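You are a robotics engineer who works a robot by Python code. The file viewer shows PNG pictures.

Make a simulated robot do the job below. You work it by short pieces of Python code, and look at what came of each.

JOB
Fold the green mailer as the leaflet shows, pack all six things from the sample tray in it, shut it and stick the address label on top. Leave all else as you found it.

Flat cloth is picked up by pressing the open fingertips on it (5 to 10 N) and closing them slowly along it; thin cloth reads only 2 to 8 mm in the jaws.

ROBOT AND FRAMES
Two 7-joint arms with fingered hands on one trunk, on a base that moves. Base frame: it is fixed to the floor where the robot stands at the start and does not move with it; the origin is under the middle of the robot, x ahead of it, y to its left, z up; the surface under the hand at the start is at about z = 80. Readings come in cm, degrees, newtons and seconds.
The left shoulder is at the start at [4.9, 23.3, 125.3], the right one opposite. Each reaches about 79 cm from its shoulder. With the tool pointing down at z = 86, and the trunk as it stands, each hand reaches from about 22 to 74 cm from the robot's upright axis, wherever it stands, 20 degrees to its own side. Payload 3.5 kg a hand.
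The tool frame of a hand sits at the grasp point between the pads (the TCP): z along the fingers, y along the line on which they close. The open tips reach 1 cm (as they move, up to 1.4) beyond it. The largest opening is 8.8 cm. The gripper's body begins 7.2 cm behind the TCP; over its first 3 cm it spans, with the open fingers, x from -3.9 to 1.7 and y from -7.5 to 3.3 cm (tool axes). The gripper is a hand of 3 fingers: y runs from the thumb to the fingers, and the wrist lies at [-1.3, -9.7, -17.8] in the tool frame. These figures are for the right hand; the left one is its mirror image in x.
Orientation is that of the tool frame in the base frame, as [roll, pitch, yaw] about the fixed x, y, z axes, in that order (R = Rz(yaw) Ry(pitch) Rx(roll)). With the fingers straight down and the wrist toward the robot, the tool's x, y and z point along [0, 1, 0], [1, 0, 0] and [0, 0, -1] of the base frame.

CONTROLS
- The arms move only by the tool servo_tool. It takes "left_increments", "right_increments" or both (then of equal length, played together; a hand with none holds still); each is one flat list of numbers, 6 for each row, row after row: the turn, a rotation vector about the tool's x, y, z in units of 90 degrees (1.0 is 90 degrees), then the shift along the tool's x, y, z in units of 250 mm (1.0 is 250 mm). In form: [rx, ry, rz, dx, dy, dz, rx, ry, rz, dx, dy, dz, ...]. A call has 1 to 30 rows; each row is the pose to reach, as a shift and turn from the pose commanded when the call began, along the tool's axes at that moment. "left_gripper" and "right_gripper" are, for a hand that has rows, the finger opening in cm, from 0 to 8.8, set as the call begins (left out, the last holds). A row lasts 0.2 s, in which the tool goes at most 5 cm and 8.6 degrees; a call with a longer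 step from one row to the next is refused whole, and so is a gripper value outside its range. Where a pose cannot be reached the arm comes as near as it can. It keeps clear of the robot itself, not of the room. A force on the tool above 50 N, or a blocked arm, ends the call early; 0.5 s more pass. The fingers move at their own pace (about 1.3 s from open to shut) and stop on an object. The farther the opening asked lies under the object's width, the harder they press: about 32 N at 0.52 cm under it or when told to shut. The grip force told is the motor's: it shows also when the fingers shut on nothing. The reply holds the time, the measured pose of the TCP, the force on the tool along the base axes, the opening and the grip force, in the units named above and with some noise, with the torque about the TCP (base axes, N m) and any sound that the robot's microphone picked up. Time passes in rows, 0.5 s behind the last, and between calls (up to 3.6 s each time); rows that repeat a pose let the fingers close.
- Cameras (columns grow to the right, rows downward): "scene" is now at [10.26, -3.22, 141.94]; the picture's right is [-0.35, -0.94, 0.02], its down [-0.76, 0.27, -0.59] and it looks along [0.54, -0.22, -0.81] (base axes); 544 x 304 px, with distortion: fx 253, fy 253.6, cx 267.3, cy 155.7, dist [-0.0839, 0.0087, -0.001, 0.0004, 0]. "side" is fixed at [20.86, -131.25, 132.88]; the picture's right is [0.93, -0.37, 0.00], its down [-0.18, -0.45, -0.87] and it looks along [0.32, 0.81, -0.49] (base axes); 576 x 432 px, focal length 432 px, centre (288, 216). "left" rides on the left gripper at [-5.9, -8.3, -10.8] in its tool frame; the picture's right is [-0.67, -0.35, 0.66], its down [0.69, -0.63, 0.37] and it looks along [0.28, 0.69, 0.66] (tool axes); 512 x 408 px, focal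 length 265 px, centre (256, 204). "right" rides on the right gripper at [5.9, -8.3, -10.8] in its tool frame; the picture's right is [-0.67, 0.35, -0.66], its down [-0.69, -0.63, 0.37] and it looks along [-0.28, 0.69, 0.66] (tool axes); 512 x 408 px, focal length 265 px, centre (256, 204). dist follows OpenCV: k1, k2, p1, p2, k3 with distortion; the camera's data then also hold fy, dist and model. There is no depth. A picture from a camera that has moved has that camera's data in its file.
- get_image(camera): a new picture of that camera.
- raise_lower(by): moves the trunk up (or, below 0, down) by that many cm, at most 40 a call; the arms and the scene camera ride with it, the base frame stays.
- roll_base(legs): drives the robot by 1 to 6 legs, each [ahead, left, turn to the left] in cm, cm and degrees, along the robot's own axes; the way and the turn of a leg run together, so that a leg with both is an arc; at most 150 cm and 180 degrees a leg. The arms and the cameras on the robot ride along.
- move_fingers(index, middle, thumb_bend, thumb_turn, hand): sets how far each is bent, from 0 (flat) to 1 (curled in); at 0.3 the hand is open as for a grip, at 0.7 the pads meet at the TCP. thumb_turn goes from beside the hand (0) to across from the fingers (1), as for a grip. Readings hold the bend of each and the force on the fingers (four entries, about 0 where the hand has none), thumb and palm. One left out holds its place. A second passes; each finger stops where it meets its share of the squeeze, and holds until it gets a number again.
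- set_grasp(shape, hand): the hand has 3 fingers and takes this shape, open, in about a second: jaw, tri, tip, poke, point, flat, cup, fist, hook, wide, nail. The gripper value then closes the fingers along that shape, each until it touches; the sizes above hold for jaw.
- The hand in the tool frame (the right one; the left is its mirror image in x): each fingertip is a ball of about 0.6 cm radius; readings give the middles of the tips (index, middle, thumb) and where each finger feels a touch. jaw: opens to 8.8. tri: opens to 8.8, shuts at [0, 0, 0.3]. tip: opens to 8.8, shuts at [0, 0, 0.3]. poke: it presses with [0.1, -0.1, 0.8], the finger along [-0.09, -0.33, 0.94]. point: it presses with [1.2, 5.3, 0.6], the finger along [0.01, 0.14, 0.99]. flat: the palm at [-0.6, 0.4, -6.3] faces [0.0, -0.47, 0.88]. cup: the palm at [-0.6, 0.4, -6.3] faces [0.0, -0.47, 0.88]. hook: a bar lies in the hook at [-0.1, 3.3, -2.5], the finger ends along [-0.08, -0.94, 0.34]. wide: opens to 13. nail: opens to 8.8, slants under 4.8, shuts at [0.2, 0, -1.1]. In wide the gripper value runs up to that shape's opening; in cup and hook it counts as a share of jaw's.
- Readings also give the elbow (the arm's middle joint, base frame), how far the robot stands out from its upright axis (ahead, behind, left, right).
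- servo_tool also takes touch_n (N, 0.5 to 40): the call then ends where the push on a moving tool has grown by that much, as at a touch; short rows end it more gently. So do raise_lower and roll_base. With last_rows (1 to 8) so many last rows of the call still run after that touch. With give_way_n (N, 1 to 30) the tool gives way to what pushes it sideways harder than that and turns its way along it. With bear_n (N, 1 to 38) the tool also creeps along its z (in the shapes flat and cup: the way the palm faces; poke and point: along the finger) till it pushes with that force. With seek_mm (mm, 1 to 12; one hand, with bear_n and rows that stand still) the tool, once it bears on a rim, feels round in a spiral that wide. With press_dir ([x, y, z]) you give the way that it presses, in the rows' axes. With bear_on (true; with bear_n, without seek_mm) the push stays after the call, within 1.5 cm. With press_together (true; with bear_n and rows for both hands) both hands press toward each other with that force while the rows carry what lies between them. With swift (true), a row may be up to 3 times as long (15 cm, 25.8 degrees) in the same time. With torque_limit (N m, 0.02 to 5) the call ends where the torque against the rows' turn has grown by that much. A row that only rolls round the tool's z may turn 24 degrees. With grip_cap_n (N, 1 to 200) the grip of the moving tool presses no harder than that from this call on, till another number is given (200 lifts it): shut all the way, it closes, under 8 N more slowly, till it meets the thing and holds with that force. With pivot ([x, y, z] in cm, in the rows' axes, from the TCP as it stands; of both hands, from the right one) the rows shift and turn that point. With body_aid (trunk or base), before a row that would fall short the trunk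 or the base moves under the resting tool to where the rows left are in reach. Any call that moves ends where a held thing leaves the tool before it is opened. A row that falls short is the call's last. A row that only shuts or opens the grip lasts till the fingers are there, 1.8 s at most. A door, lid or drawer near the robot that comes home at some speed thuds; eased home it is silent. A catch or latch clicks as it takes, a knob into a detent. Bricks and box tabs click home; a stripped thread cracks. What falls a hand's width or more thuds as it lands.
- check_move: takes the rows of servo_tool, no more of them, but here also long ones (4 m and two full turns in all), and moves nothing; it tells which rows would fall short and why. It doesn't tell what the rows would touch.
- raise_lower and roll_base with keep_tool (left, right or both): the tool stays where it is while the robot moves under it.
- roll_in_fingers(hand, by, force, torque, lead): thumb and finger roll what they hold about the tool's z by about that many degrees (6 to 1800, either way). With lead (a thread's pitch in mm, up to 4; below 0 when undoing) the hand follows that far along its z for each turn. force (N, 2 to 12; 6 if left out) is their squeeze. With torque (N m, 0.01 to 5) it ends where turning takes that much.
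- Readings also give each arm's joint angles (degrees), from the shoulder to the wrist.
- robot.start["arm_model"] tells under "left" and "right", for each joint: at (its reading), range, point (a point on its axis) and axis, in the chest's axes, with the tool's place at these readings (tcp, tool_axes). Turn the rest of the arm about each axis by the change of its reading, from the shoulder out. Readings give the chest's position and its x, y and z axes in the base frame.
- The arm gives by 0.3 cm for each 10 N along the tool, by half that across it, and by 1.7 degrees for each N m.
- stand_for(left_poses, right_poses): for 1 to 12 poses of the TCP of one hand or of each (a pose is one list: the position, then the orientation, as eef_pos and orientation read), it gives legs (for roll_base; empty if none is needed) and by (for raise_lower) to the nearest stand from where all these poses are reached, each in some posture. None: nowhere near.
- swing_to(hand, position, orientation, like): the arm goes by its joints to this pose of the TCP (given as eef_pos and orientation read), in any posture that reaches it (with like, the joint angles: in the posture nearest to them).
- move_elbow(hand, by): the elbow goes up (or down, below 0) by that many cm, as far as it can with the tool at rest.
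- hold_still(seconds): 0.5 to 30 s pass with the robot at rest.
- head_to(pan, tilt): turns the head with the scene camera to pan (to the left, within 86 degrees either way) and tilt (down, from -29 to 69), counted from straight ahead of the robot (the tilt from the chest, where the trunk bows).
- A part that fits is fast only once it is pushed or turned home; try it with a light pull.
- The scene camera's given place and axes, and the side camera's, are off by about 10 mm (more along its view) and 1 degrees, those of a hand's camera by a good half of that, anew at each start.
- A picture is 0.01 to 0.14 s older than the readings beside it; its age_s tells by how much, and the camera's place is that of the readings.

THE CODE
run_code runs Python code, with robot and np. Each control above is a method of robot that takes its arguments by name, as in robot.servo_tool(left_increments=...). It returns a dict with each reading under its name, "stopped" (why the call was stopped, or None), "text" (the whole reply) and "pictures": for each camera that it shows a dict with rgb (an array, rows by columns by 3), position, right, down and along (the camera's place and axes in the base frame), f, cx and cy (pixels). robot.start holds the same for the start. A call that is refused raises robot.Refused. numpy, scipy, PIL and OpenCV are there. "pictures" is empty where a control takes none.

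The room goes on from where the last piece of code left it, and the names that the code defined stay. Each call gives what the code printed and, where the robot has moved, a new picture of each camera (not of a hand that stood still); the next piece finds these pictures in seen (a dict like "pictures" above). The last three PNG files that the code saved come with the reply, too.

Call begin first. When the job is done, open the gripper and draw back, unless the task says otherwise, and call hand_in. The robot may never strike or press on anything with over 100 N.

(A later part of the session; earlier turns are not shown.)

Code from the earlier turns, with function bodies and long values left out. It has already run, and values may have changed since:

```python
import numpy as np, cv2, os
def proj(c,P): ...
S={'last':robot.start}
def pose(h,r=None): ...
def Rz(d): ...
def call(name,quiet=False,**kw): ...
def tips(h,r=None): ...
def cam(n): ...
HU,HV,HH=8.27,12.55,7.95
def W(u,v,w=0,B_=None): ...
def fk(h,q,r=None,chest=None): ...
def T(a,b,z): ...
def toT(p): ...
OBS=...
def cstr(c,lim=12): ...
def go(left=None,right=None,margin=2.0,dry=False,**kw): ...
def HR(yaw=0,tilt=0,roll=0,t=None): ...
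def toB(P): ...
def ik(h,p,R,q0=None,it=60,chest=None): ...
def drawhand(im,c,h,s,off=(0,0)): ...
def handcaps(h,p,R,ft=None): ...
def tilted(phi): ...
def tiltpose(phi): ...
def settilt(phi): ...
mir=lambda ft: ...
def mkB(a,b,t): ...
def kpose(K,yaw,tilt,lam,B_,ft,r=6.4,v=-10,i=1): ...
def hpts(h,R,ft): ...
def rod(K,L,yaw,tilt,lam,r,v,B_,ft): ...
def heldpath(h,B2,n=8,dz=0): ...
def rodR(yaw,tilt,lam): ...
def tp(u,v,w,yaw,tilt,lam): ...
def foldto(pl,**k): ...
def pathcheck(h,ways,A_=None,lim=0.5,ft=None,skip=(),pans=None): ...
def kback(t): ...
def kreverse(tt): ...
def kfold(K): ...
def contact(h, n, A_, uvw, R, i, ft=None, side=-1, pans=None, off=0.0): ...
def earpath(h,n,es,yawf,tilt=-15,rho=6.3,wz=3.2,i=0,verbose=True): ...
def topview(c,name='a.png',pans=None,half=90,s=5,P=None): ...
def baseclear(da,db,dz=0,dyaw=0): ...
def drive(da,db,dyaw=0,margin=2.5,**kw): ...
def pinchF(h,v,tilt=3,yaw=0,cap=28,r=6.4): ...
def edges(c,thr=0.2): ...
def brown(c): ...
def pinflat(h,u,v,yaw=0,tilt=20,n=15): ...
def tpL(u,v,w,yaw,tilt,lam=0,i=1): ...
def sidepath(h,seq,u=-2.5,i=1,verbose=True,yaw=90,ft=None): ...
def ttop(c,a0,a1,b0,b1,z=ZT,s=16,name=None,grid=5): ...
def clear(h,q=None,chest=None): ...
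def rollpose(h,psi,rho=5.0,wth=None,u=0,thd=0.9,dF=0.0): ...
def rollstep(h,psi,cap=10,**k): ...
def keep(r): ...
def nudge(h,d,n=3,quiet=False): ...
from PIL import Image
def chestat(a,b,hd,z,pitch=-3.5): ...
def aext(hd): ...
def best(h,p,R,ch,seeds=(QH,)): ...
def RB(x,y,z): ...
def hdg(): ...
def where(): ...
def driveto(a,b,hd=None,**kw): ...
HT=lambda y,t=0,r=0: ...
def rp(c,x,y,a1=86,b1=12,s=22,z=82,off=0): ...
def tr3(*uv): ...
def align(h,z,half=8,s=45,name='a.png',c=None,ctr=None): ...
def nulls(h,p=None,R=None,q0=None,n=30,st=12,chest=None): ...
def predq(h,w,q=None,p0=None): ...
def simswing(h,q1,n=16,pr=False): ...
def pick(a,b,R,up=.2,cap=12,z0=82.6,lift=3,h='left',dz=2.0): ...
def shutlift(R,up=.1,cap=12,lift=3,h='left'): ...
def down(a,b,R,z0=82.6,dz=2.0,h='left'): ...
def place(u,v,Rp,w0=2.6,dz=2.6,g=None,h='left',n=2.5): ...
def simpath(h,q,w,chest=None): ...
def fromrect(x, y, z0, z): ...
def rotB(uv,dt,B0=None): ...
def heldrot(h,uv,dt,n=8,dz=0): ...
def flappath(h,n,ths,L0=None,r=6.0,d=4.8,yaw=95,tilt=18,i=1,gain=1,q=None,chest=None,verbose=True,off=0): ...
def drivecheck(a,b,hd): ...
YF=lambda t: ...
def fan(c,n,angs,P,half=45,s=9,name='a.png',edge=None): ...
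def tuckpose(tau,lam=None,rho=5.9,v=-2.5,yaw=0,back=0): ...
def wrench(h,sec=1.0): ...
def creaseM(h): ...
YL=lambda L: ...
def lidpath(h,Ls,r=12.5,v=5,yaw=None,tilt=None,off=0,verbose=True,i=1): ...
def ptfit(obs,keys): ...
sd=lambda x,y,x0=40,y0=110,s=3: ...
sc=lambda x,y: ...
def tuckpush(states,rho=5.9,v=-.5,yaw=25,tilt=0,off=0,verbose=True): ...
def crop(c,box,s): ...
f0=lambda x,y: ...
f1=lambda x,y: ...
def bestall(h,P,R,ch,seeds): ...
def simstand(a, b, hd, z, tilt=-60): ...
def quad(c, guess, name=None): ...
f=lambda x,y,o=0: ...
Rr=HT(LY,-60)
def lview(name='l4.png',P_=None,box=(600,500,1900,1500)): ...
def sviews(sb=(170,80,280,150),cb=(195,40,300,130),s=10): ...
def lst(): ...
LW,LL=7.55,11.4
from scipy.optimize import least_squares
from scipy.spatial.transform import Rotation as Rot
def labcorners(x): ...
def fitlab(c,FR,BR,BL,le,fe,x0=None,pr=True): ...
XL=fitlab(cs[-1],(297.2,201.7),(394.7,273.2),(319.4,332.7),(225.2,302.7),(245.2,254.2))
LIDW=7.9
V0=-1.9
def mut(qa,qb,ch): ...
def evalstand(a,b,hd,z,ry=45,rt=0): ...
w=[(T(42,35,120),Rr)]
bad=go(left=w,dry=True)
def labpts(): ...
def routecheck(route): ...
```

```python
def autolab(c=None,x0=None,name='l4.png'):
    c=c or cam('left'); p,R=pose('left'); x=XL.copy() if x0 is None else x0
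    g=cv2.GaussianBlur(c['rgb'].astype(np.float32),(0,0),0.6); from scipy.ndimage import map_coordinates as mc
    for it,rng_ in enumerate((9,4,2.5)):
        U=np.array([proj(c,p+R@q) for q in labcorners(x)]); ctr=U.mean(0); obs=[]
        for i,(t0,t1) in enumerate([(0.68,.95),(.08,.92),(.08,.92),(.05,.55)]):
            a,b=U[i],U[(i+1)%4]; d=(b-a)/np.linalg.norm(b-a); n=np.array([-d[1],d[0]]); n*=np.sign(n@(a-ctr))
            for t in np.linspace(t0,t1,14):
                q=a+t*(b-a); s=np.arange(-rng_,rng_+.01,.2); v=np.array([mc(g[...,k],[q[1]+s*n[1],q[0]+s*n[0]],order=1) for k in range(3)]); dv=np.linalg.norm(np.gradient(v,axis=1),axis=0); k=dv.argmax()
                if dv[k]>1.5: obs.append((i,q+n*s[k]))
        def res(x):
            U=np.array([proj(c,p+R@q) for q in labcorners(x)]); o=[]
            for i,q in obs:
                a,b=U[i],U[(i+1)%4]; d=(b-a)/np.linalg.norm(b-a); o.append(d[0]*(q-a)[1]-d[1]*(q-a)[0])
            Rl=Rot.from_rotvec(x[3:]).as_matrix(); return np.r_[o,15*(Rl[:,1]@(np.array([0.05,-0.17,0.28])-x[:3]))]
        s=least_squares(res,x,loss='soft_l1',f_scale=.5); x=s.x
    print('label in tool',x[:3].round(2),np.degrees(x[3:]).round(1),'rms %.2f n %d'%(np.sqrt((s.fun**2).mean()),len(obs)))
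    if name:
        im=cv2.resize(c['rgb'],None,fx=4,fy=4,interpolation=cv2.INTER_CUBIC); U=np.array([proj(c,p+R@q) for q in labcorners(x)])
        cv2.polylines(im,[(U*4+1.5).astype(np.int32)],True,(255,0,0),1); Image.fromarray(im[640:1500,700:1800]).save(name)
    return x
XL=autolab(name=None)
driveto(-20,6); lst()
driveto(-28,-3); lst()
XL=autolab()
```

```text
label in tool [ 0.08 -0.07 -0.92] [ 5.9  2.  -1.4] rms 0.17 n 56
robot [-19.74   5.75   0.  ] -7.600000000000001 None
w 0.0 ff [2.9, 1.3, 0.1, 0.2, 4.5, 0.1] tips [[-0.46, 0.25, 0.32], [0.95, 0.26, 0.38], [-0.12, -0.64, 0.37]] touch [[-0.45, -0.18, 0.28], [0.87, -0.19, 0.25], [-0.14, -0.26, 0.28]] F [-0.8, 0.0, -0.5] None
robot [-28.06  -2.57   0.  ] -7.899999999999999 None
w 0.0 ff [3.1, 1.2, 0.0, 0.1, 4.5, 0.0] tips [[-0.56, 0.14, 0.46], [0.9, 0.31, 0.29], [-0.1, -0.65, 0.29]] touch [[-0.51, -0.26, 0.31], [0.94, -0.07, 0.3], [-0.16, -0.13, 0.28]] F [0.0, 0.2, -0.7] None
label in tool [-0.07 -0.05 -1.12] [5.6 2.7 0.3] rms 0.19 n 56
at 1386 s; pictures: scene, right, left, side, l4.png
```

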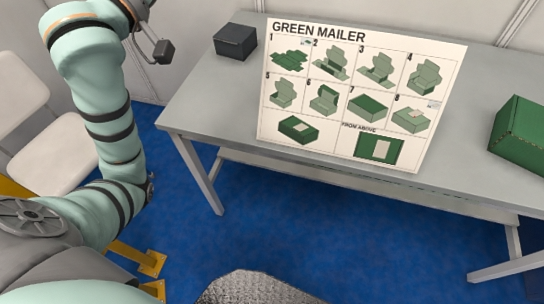

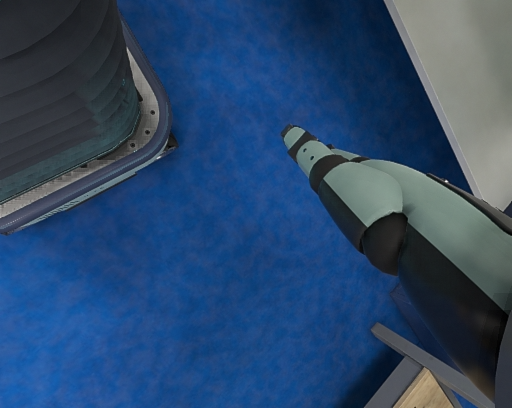

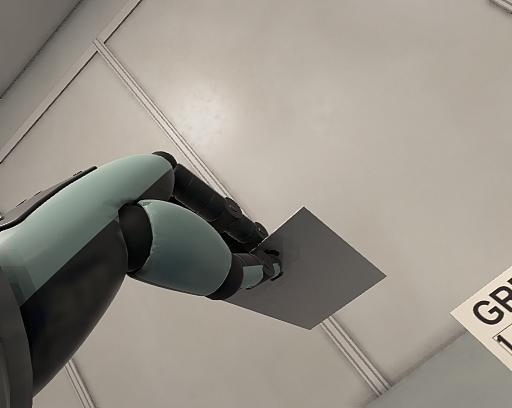

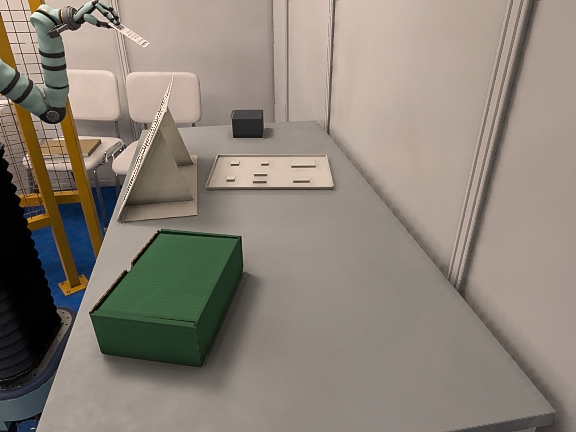

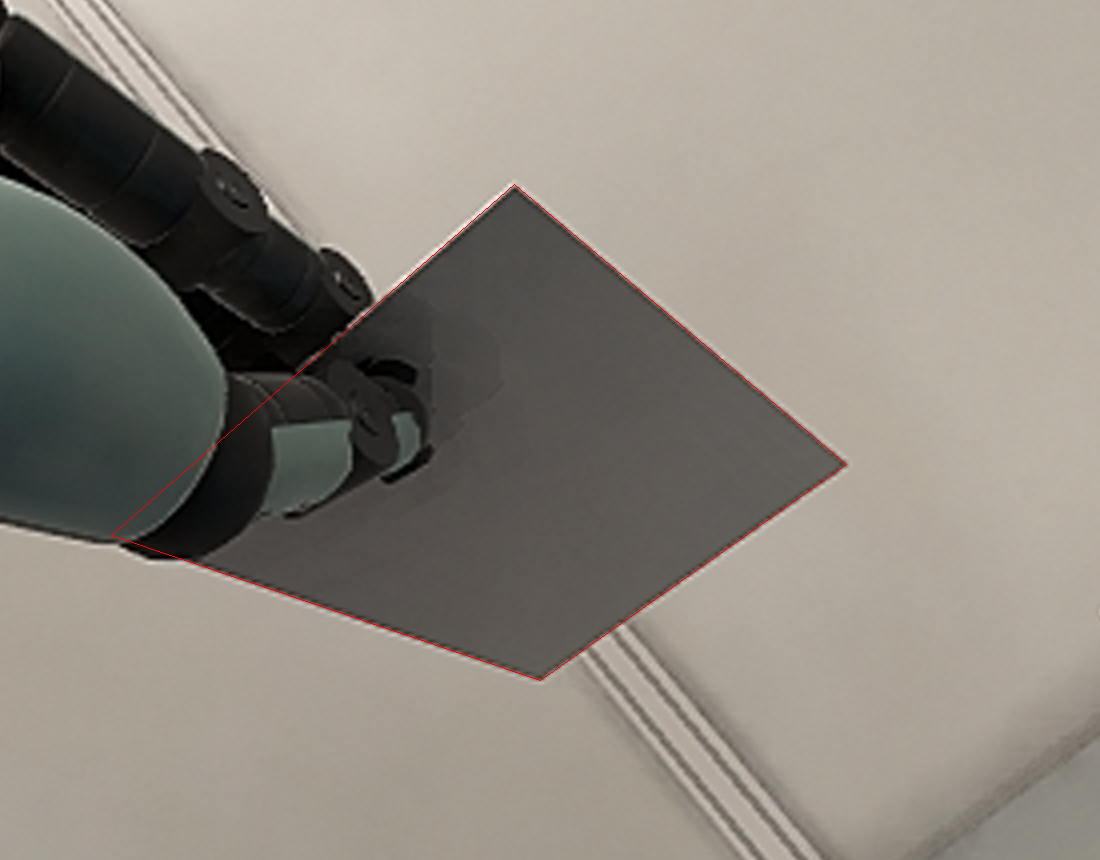

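```python
driveto(-28,-16); lst()
call('head_to',quiet=True,pan=8,tilt=42)
c=cam('scene'); Image.fromarray(cv2.resize(c['rgb'],None,fx=3,fy=3,interpolation=cv2.INTER_CUBIC)).save('sc.png'); cLeaf=c
```

```text
robot [-28.23 -16.69   0.  ] -7.800000000000001 None
w 0.0 ff [3.1, 1.3, 0.0, 0.0, 4.5, 0.1] tips [[-0.56, 0.14, 0.46], [0.9, 0.31, 0.29], [-0.1, -0.65, 0.29]] touch [[-0.52, -0.19, 0.36], [0.87, -0.14, 0.31], [-0.11, -0.19, 0.32]] F [-0.4, -0.8, 0.9] None
at 1389 s; pictures: scene, right, left, side, sc.png
```

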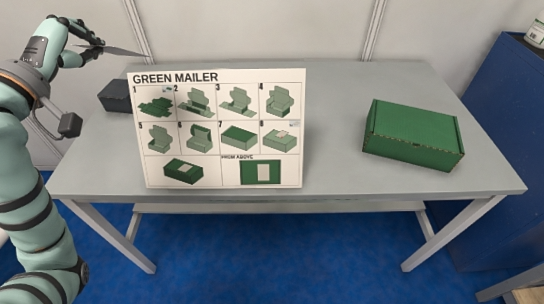

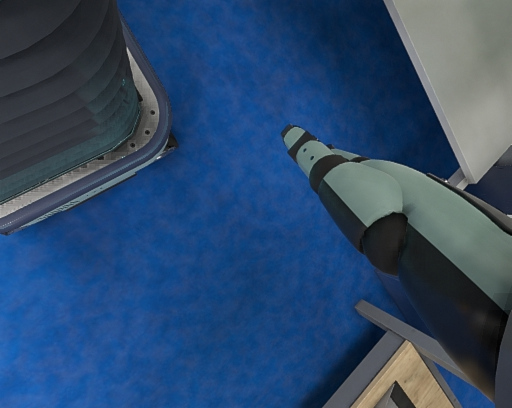

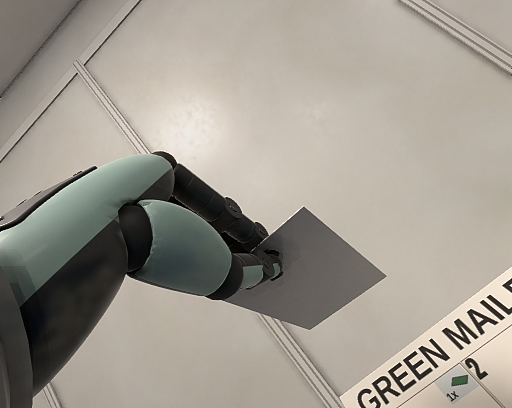

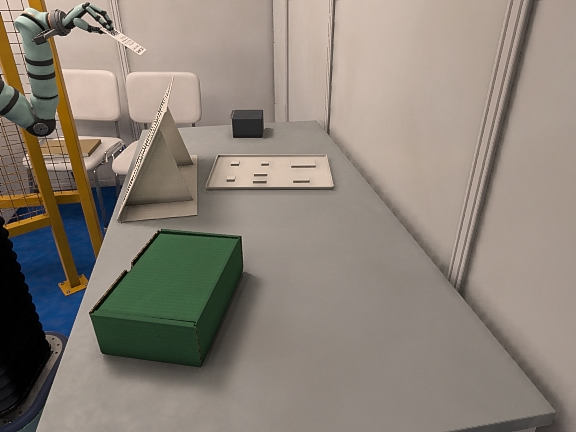

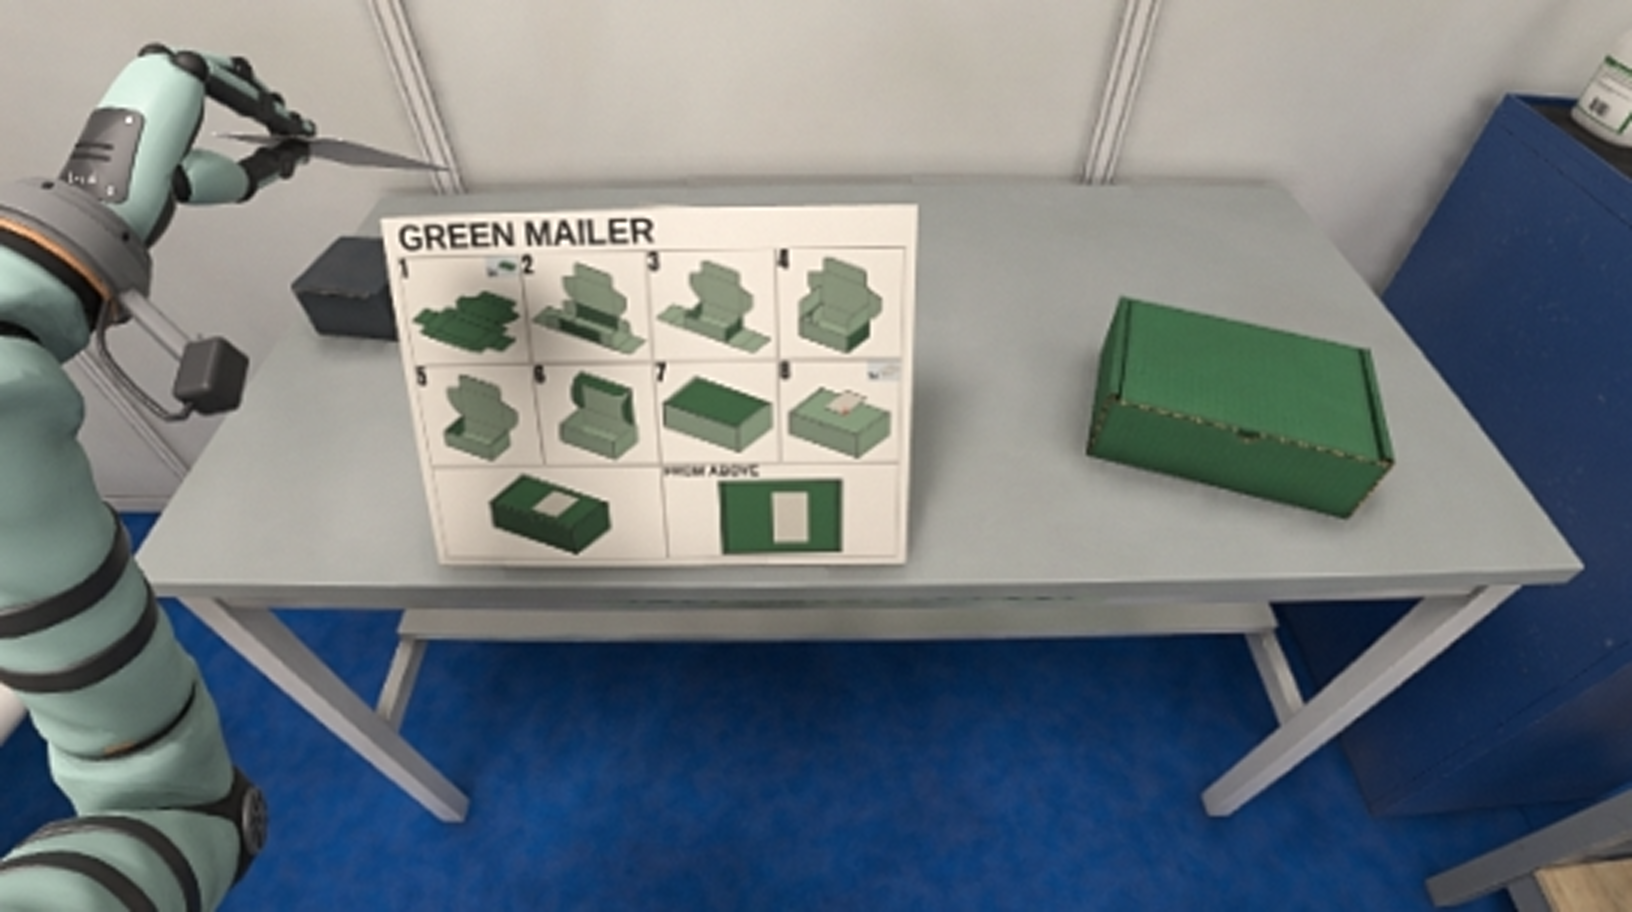

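```python
print(routecheck([(-28.2,-53.5,-7.8),(-28.2,-53.5,-20),(-19,-54,-20)]))
driveto(-28.2,-36); lst()
driveto(-28.2,-53,-20); lst()
print(routecheck([(-19,-54,-20)]))
driveto(-19,-53.7); lst()
call('head_to',quiet=True,pan=5,tilt=48)
XL=autolab()
print(S['last']['stands out'],{h:cstr(clear(h),25) for h in('left','right')})
```

```text
{('left', 'leaflet'): (10.4, 'upper', -19, -54), ('left', 'table'): (11.1, 'upper', -19, -54), ('right', 'post'): (21.8, 'wrist', -19, -54), 'label': (np.float64(8.8), -28, -53)}
robot [-28.02 -35.61   0.  ] -7.699999999999999 None
w 0.0 ff [3.1, 1.3, 0.0, 0.1, 4.5, 0.0] tips [[-0.56, 0.14, 0.46], [0.9, 0.31, 0.29], [-0.1, -0.65, 0.29]] touch [[-0.42, -0.3, 0.34], [0.79, -0.07, 0.27], [-0.07, -0.21, 0.32]] F [0.3, 0.0, 0.3] None
robot [-28.5  -53.32   0.  ] -20.200000000000003 None
w 0.0 ff [3.1, 1.4, 0.1, 0.0, 4.5, 0.1] tips [[-0.56, 0.14, 0.46], [0.9, 0.31, 0.29], [-0.1, -0.65, 0.29]] touch [[-0.5, -0.19, 0.31], [0.93, -0.16, 0.33], [-0.06, -0.14, 0.29]] F [0.3, 0.0, -0.7] None
{('left', 'leaflet'): (10.4, 'upper', -19, -54), ('left', 'table'): (11.1, 'upper', -19, -54), ('right', 'post'): (21.8, 'wrist', -19, -54), 'label': (np.float64(14.7), -28, -53)}
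robot [-18.68 -53.34   0.  ] -20.1 None
w 0.0 ff [3.1, 1.3, 0.1, 0.0, 4.5, 0.1] tips [[-0.56, 0.14, 0.46], [0.9, 0.31, 0.29], [-0.1, -0.65, 0.29]] touch [[-0.54, -0.16, 0.32], [0.93, -0.05, 0.28], [-0.04, -0.16, 0.28]] F [0.1, -0.5, 0.8] None
label in tool [-0.01 -0.13 -0.99] [5.8 2.9 0.5] rms 0.26 n 56
[49.3, 25.7, 44.4, 38.9] {'left': 'leaflet:10.5(upper) table:11.1(upper)', 'right': 'post:22.1(wrist)'}
at 1396 s; pictures: scene, right, left, side, l4.png
```

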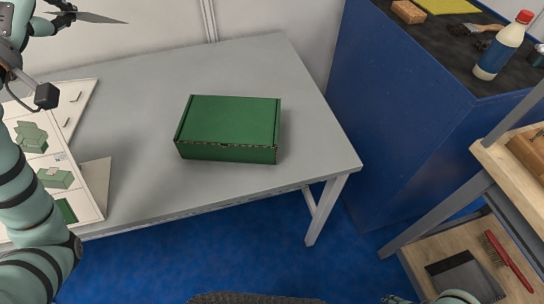

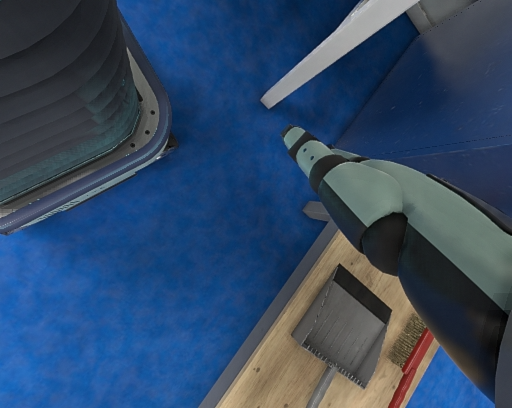

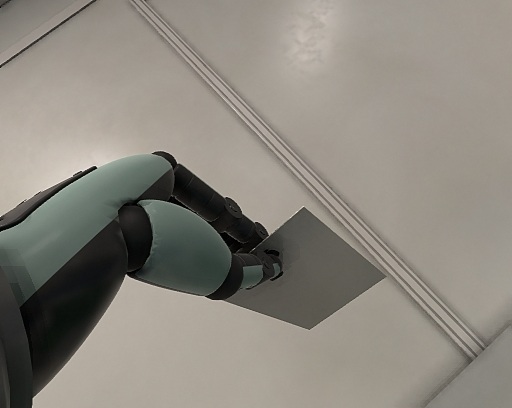

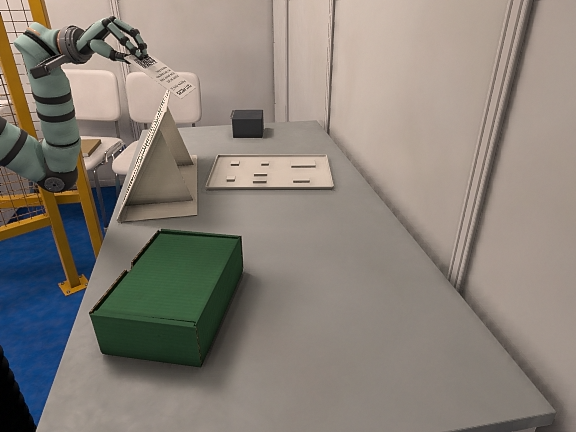

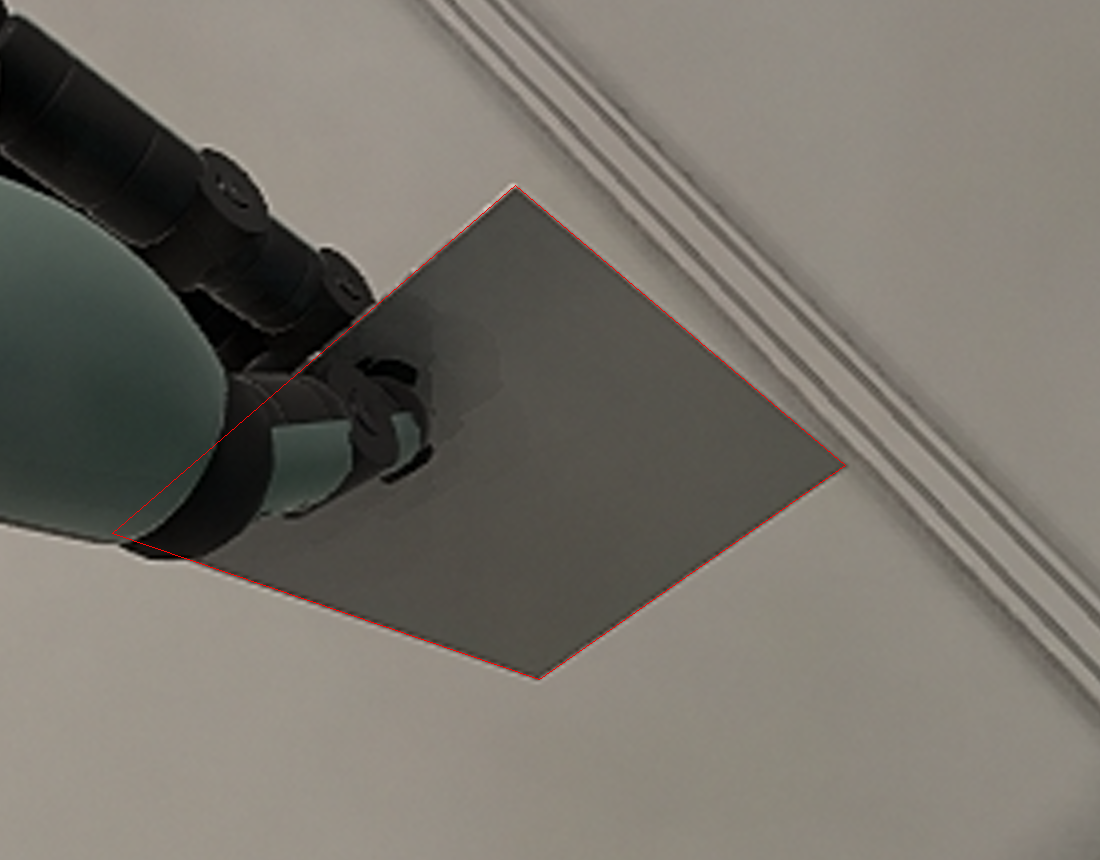

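```python
Rl=HR(-2.5,-60)
w=[(W(-6,8,36),Rl),(W(-5,V0,26),Rl)]
bad=go(left=w,dry=True); print(bad)
if not bad:
    r=go(left=w,step=1.5,hold=1); lst(); print(toT(np.array(r['left_elbow'])))
def lidov(c,box,s,name,extra=()):
    im=cv2.resize(c['rgb'][box[1]:box[3],box[0]:box[2]],None,fx=s,fy=s,interpolation=cv2.INTER_CUBIC); im=(255*(im/255.)**0.75).astype(np.uint8).copy()
    f=lambda P:tuple(((np.array(proj(c,P))-box[:2]+.5)*s-.5).round().astype(int).tolist())
    for P in [W(su*HU,sv*HV,w_) for su in(-1,1) for sv in(-1,1) for w_ in (0,LIDW)]: cv2.circle(im,f(P),4,(255,0,0),1)
    Q=[W(su*LL/2,V0+sv*LW/2,LIDW) for su,sv in((-1,1),(-1,-1),(1,-1),(1,1))]
    for i in range(4): cv2.line(im,f(Q[i]),f(Q[(i+1)%4]),(255,255,0),1)
    for P in extra: cv2.circle(im,f(P),3,(0,0,255),1)
    if name: Image.fromarray(im).save(name)
    return im
p,R=pose('left'); ex=p+labcorners(XL)@R.T
_=lidov(cam('scene'),(150,40,310,180),8,'sc.png',ex); _=lidov(cam('side'),(70,130,270,380),5,'s.png',ex)
```

```text
DRY left ikerr 0.0 [ 19   0 -16 127 -14 -53  36] leaflet:10.2(upper) table:10.1(upper) mutual 37.4
[]
L T [ 34.97 -60.45 106.03] box [-5.1  -1.8  25.98] F [0.4, 0.4, -0.4] w 0.0 ff [3.9, 1.2, 0.0, 0.0, 5.0, 0.0] j [22, 13, -22, 128, -15, -62, 54] 
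w 0.0 ff [3.9, 1.2, 0.0, 0.0, 5.0, 0.0] tips [[-0.43, 0.18, 0.31], [0.9, 0.31, 0.29], [-0.14, -0.72, 0.16]] touch [[-0.41, -0.18, 0.31], [0.88, -0.16, 0.34], [-0.08, -0.2, 0.15]] F [0.4, 0.4, -0.4] None
[  6.38 -31.7   88.61]
at 1400 s; pictures: scene, left, side, sc.png, s.png
```

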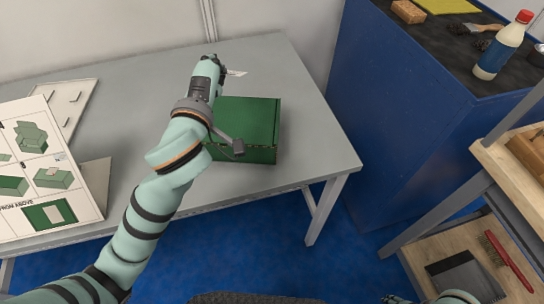

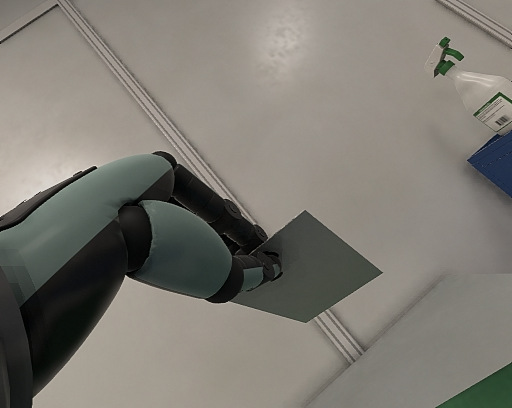

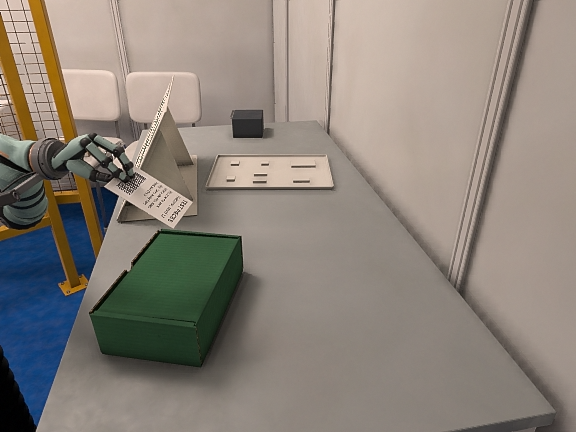

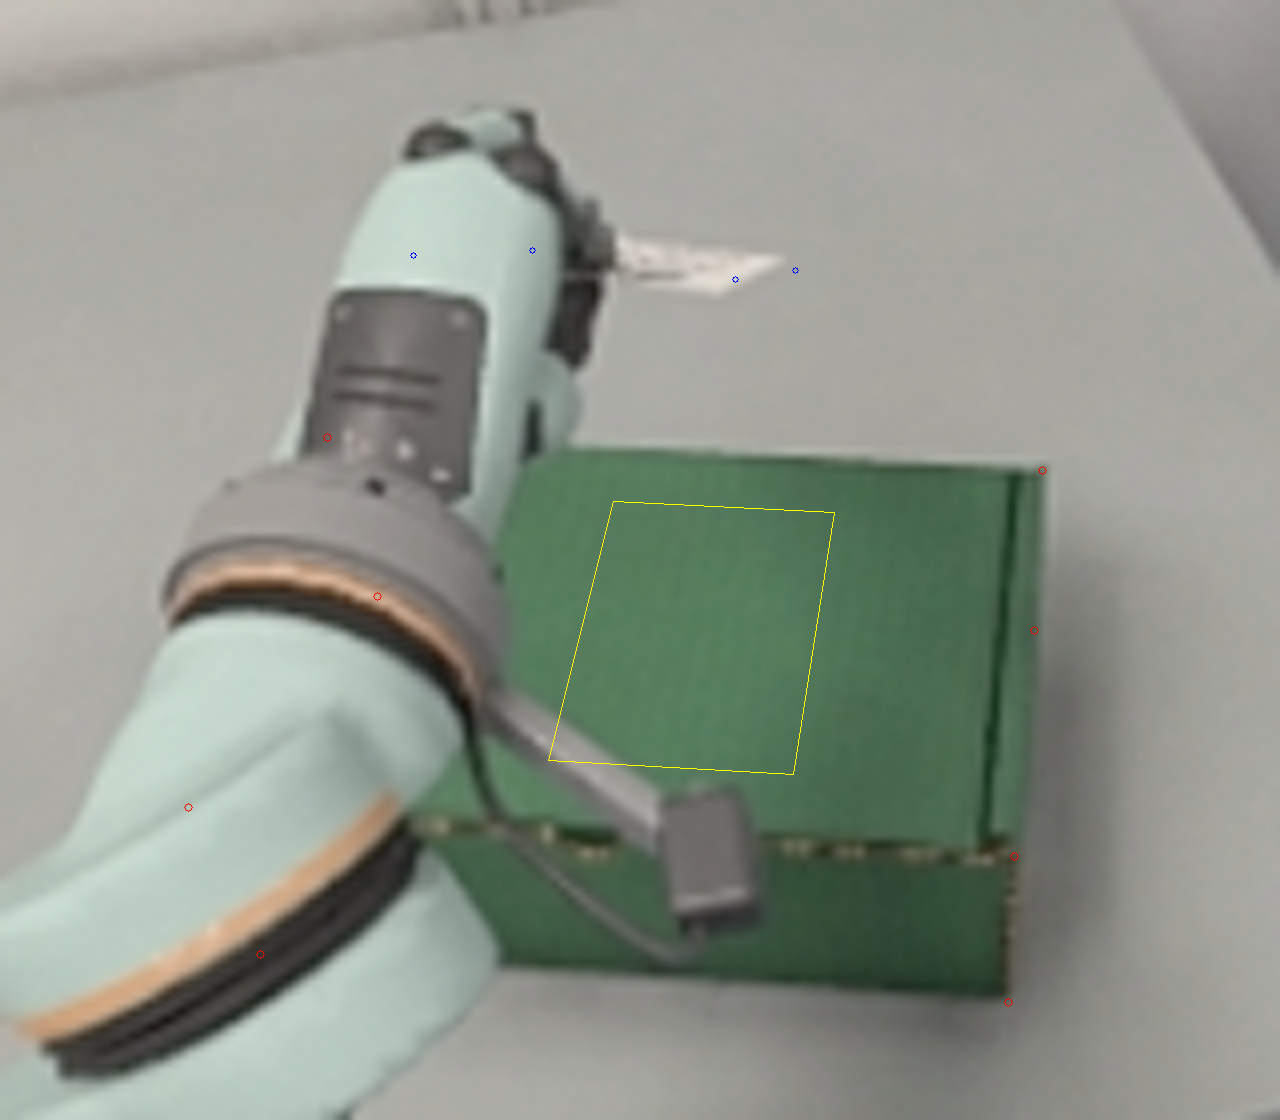

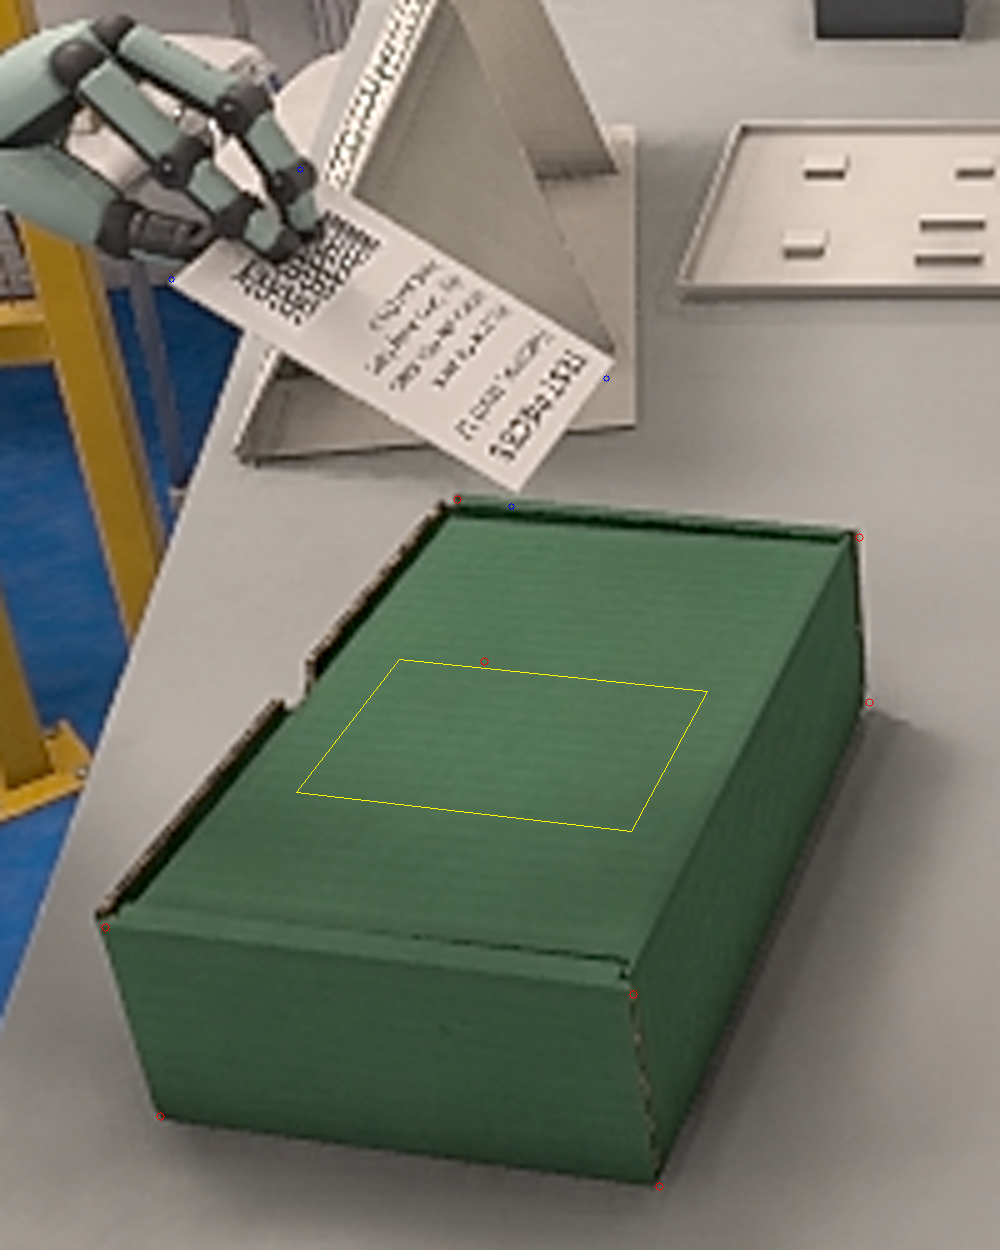

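```python
XL=autolab()
pR,RR=pose('right'); print(toT(pR),S['last']['right_joint angles'])
Rq=HR(45,0); ftR=np.array(S['last']['right_fingertips']); Pready=W(3,-12,LIDW+10)-Rq@ftR[:2].mean(0); print(toT(Pready))
wR=[(RB(26,-30,82),HR(0,15,t=hdg())),(RB(30,-28,102),HR(10,0,t=hdg())),(Pready,Rq)]
for k in (1,2,3): print(toT(wR[k-1][0]),go(right=wR[:k],dry=True))
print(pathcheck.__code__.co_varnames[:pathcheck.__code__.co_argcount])
```

```text
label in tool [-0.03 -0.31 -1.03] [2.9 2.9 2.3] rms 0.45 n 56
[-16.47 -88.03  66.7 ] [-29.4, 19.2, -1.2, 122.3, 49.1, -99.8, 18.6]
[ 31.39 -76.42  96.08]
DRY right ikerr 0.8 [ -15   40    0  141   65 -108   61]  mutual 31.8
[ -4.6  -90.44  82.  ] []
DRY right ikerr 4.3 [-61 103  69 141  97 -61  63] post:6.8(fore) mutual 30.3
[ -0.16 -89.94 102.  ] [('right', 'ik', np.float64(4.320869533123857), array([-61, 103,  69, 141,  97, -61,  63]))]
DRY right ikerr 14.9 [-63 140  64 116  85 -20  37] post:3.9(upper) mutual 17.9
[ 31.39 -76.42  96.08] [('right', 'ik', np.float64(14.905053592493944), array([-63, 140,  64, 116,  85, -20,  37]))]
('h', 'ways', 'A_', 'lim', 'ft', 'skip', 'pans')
at 1400 s; pictures: l4.png
```

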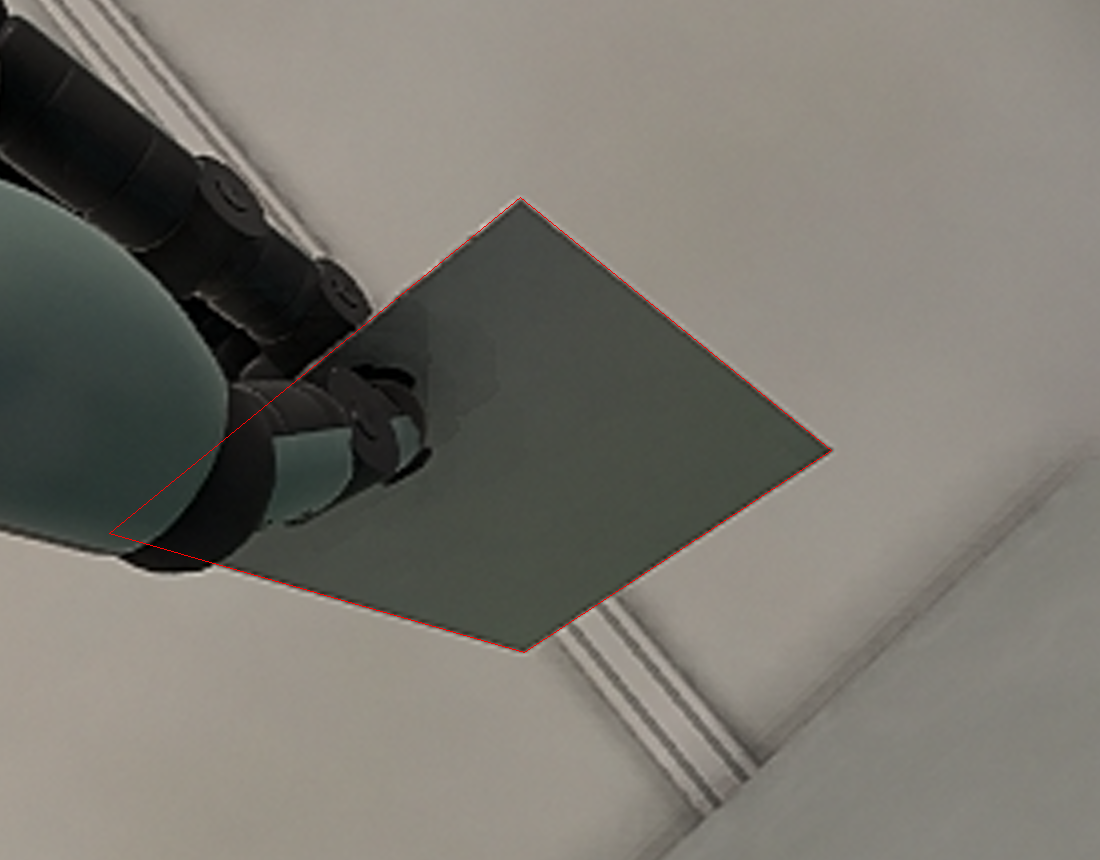

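```python
wR=[(RB(30,-27,72),HR(5,5,t=hdg())),(RB(37,-23,86),HR(15,-20,t=hdg())),(RB(45,-16,98),HR(30,-20,t=hdg())),(Pready,HR(45,-10))]
for k in (1,2,3,4): print(toT(wR[k-1][0]),go(right=wR[:k],dry=True))
print(pathcheck('right',wR,lim=4))
```

```text
DRY right ikerr 0.0 [-18  11   0 125  36 -79  19]  mutual 33.6
[  0.18 -89.    72.  ] []
DRY right ikerr 0.0 [-13  15   0 139  43 -72  14]  mutual 27.1
[  8.13 -87.65  86.  ] []
DRY right ikerr 0.0 [  21   22   -1  134   67 -103   35]  mutual 19.1
[ 18.05 -83.83  98.  ] []
DRY right ikerr 0.0 [  46   14  -13   99   68 -100   24]  mutual 10.1
[ 31.39 -76.42  96.08] []
{}
at 1400 s; pictures: none, as the robot has not moved
```

```python
for k in range(4):
    r=go(right=wR[k],step=3,dstep=6,quiet=(k<3))
    if r['stopped']: print(r['stopped']); break
    print(toT(np.array(r['right_elbow'])).round(0),cstr(clear('right'),15))
lst(); print(toB(tips('right')).round(1), toB(pose('left')[0]).round(1))
XL=autolab(name=None)
p,R=pose('left'); ex=p+labcorners(XL)@R.T; print(toB(ex).round(2))
_=lidov(cam('right'),(0,0,512,408),3,'r.png',ex); _=lidov(cam('side'),(20,130,270,380),5,'s.png',ex)
```

```text
[-35. -80.  89.] 
[-33. -83.  89.] 
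[-16. -92.  91.] 
R T [ 31.41 -76.35  96.14] box [ -3.02 -17.95  16.09] F [-0.2, 0.1, 0.3] w 0.01 ff [0.0, 0.0, 0.0, 0.0, 0.0, 0.1] j [46, 16, -15, 100, 68, -99, 26] 
[ -2. -89.  96.] 
w 0.0 ff [3.3, 1.4, 0.1, 0.1, 4.7, 0.0] tips [[-0.52, 0.15, 0.25], [0.9, 0.31, 0.29], [-0.06, -0.78, 0.16]] touch [[-0.36, -0.18, 0.25], [0.96, -0.07, 0.26], [-0.01, -0.24, 0.25]] F [0.7, -0.4, -0.6] None
[[  1.6 -11.9  19.6]
 [  3.7 -12.7  19.3]
 [ -2.6 -12.7  20.8]] [-5.1 -1.7 26. ]
label in tool [-0.05 -0.08 -1.21] [3.6 3.1 2.7] rms 0.16 n 56
[[-6.12  2.03 26.8 ]
 [-6.31 -5.5  26.26]
 [ 3.19 -5.31 19.97]
 [ 3.39  2.22 20.5 ]]
at 1407 s; pictures: scene, right, side, r.png, s.png
```

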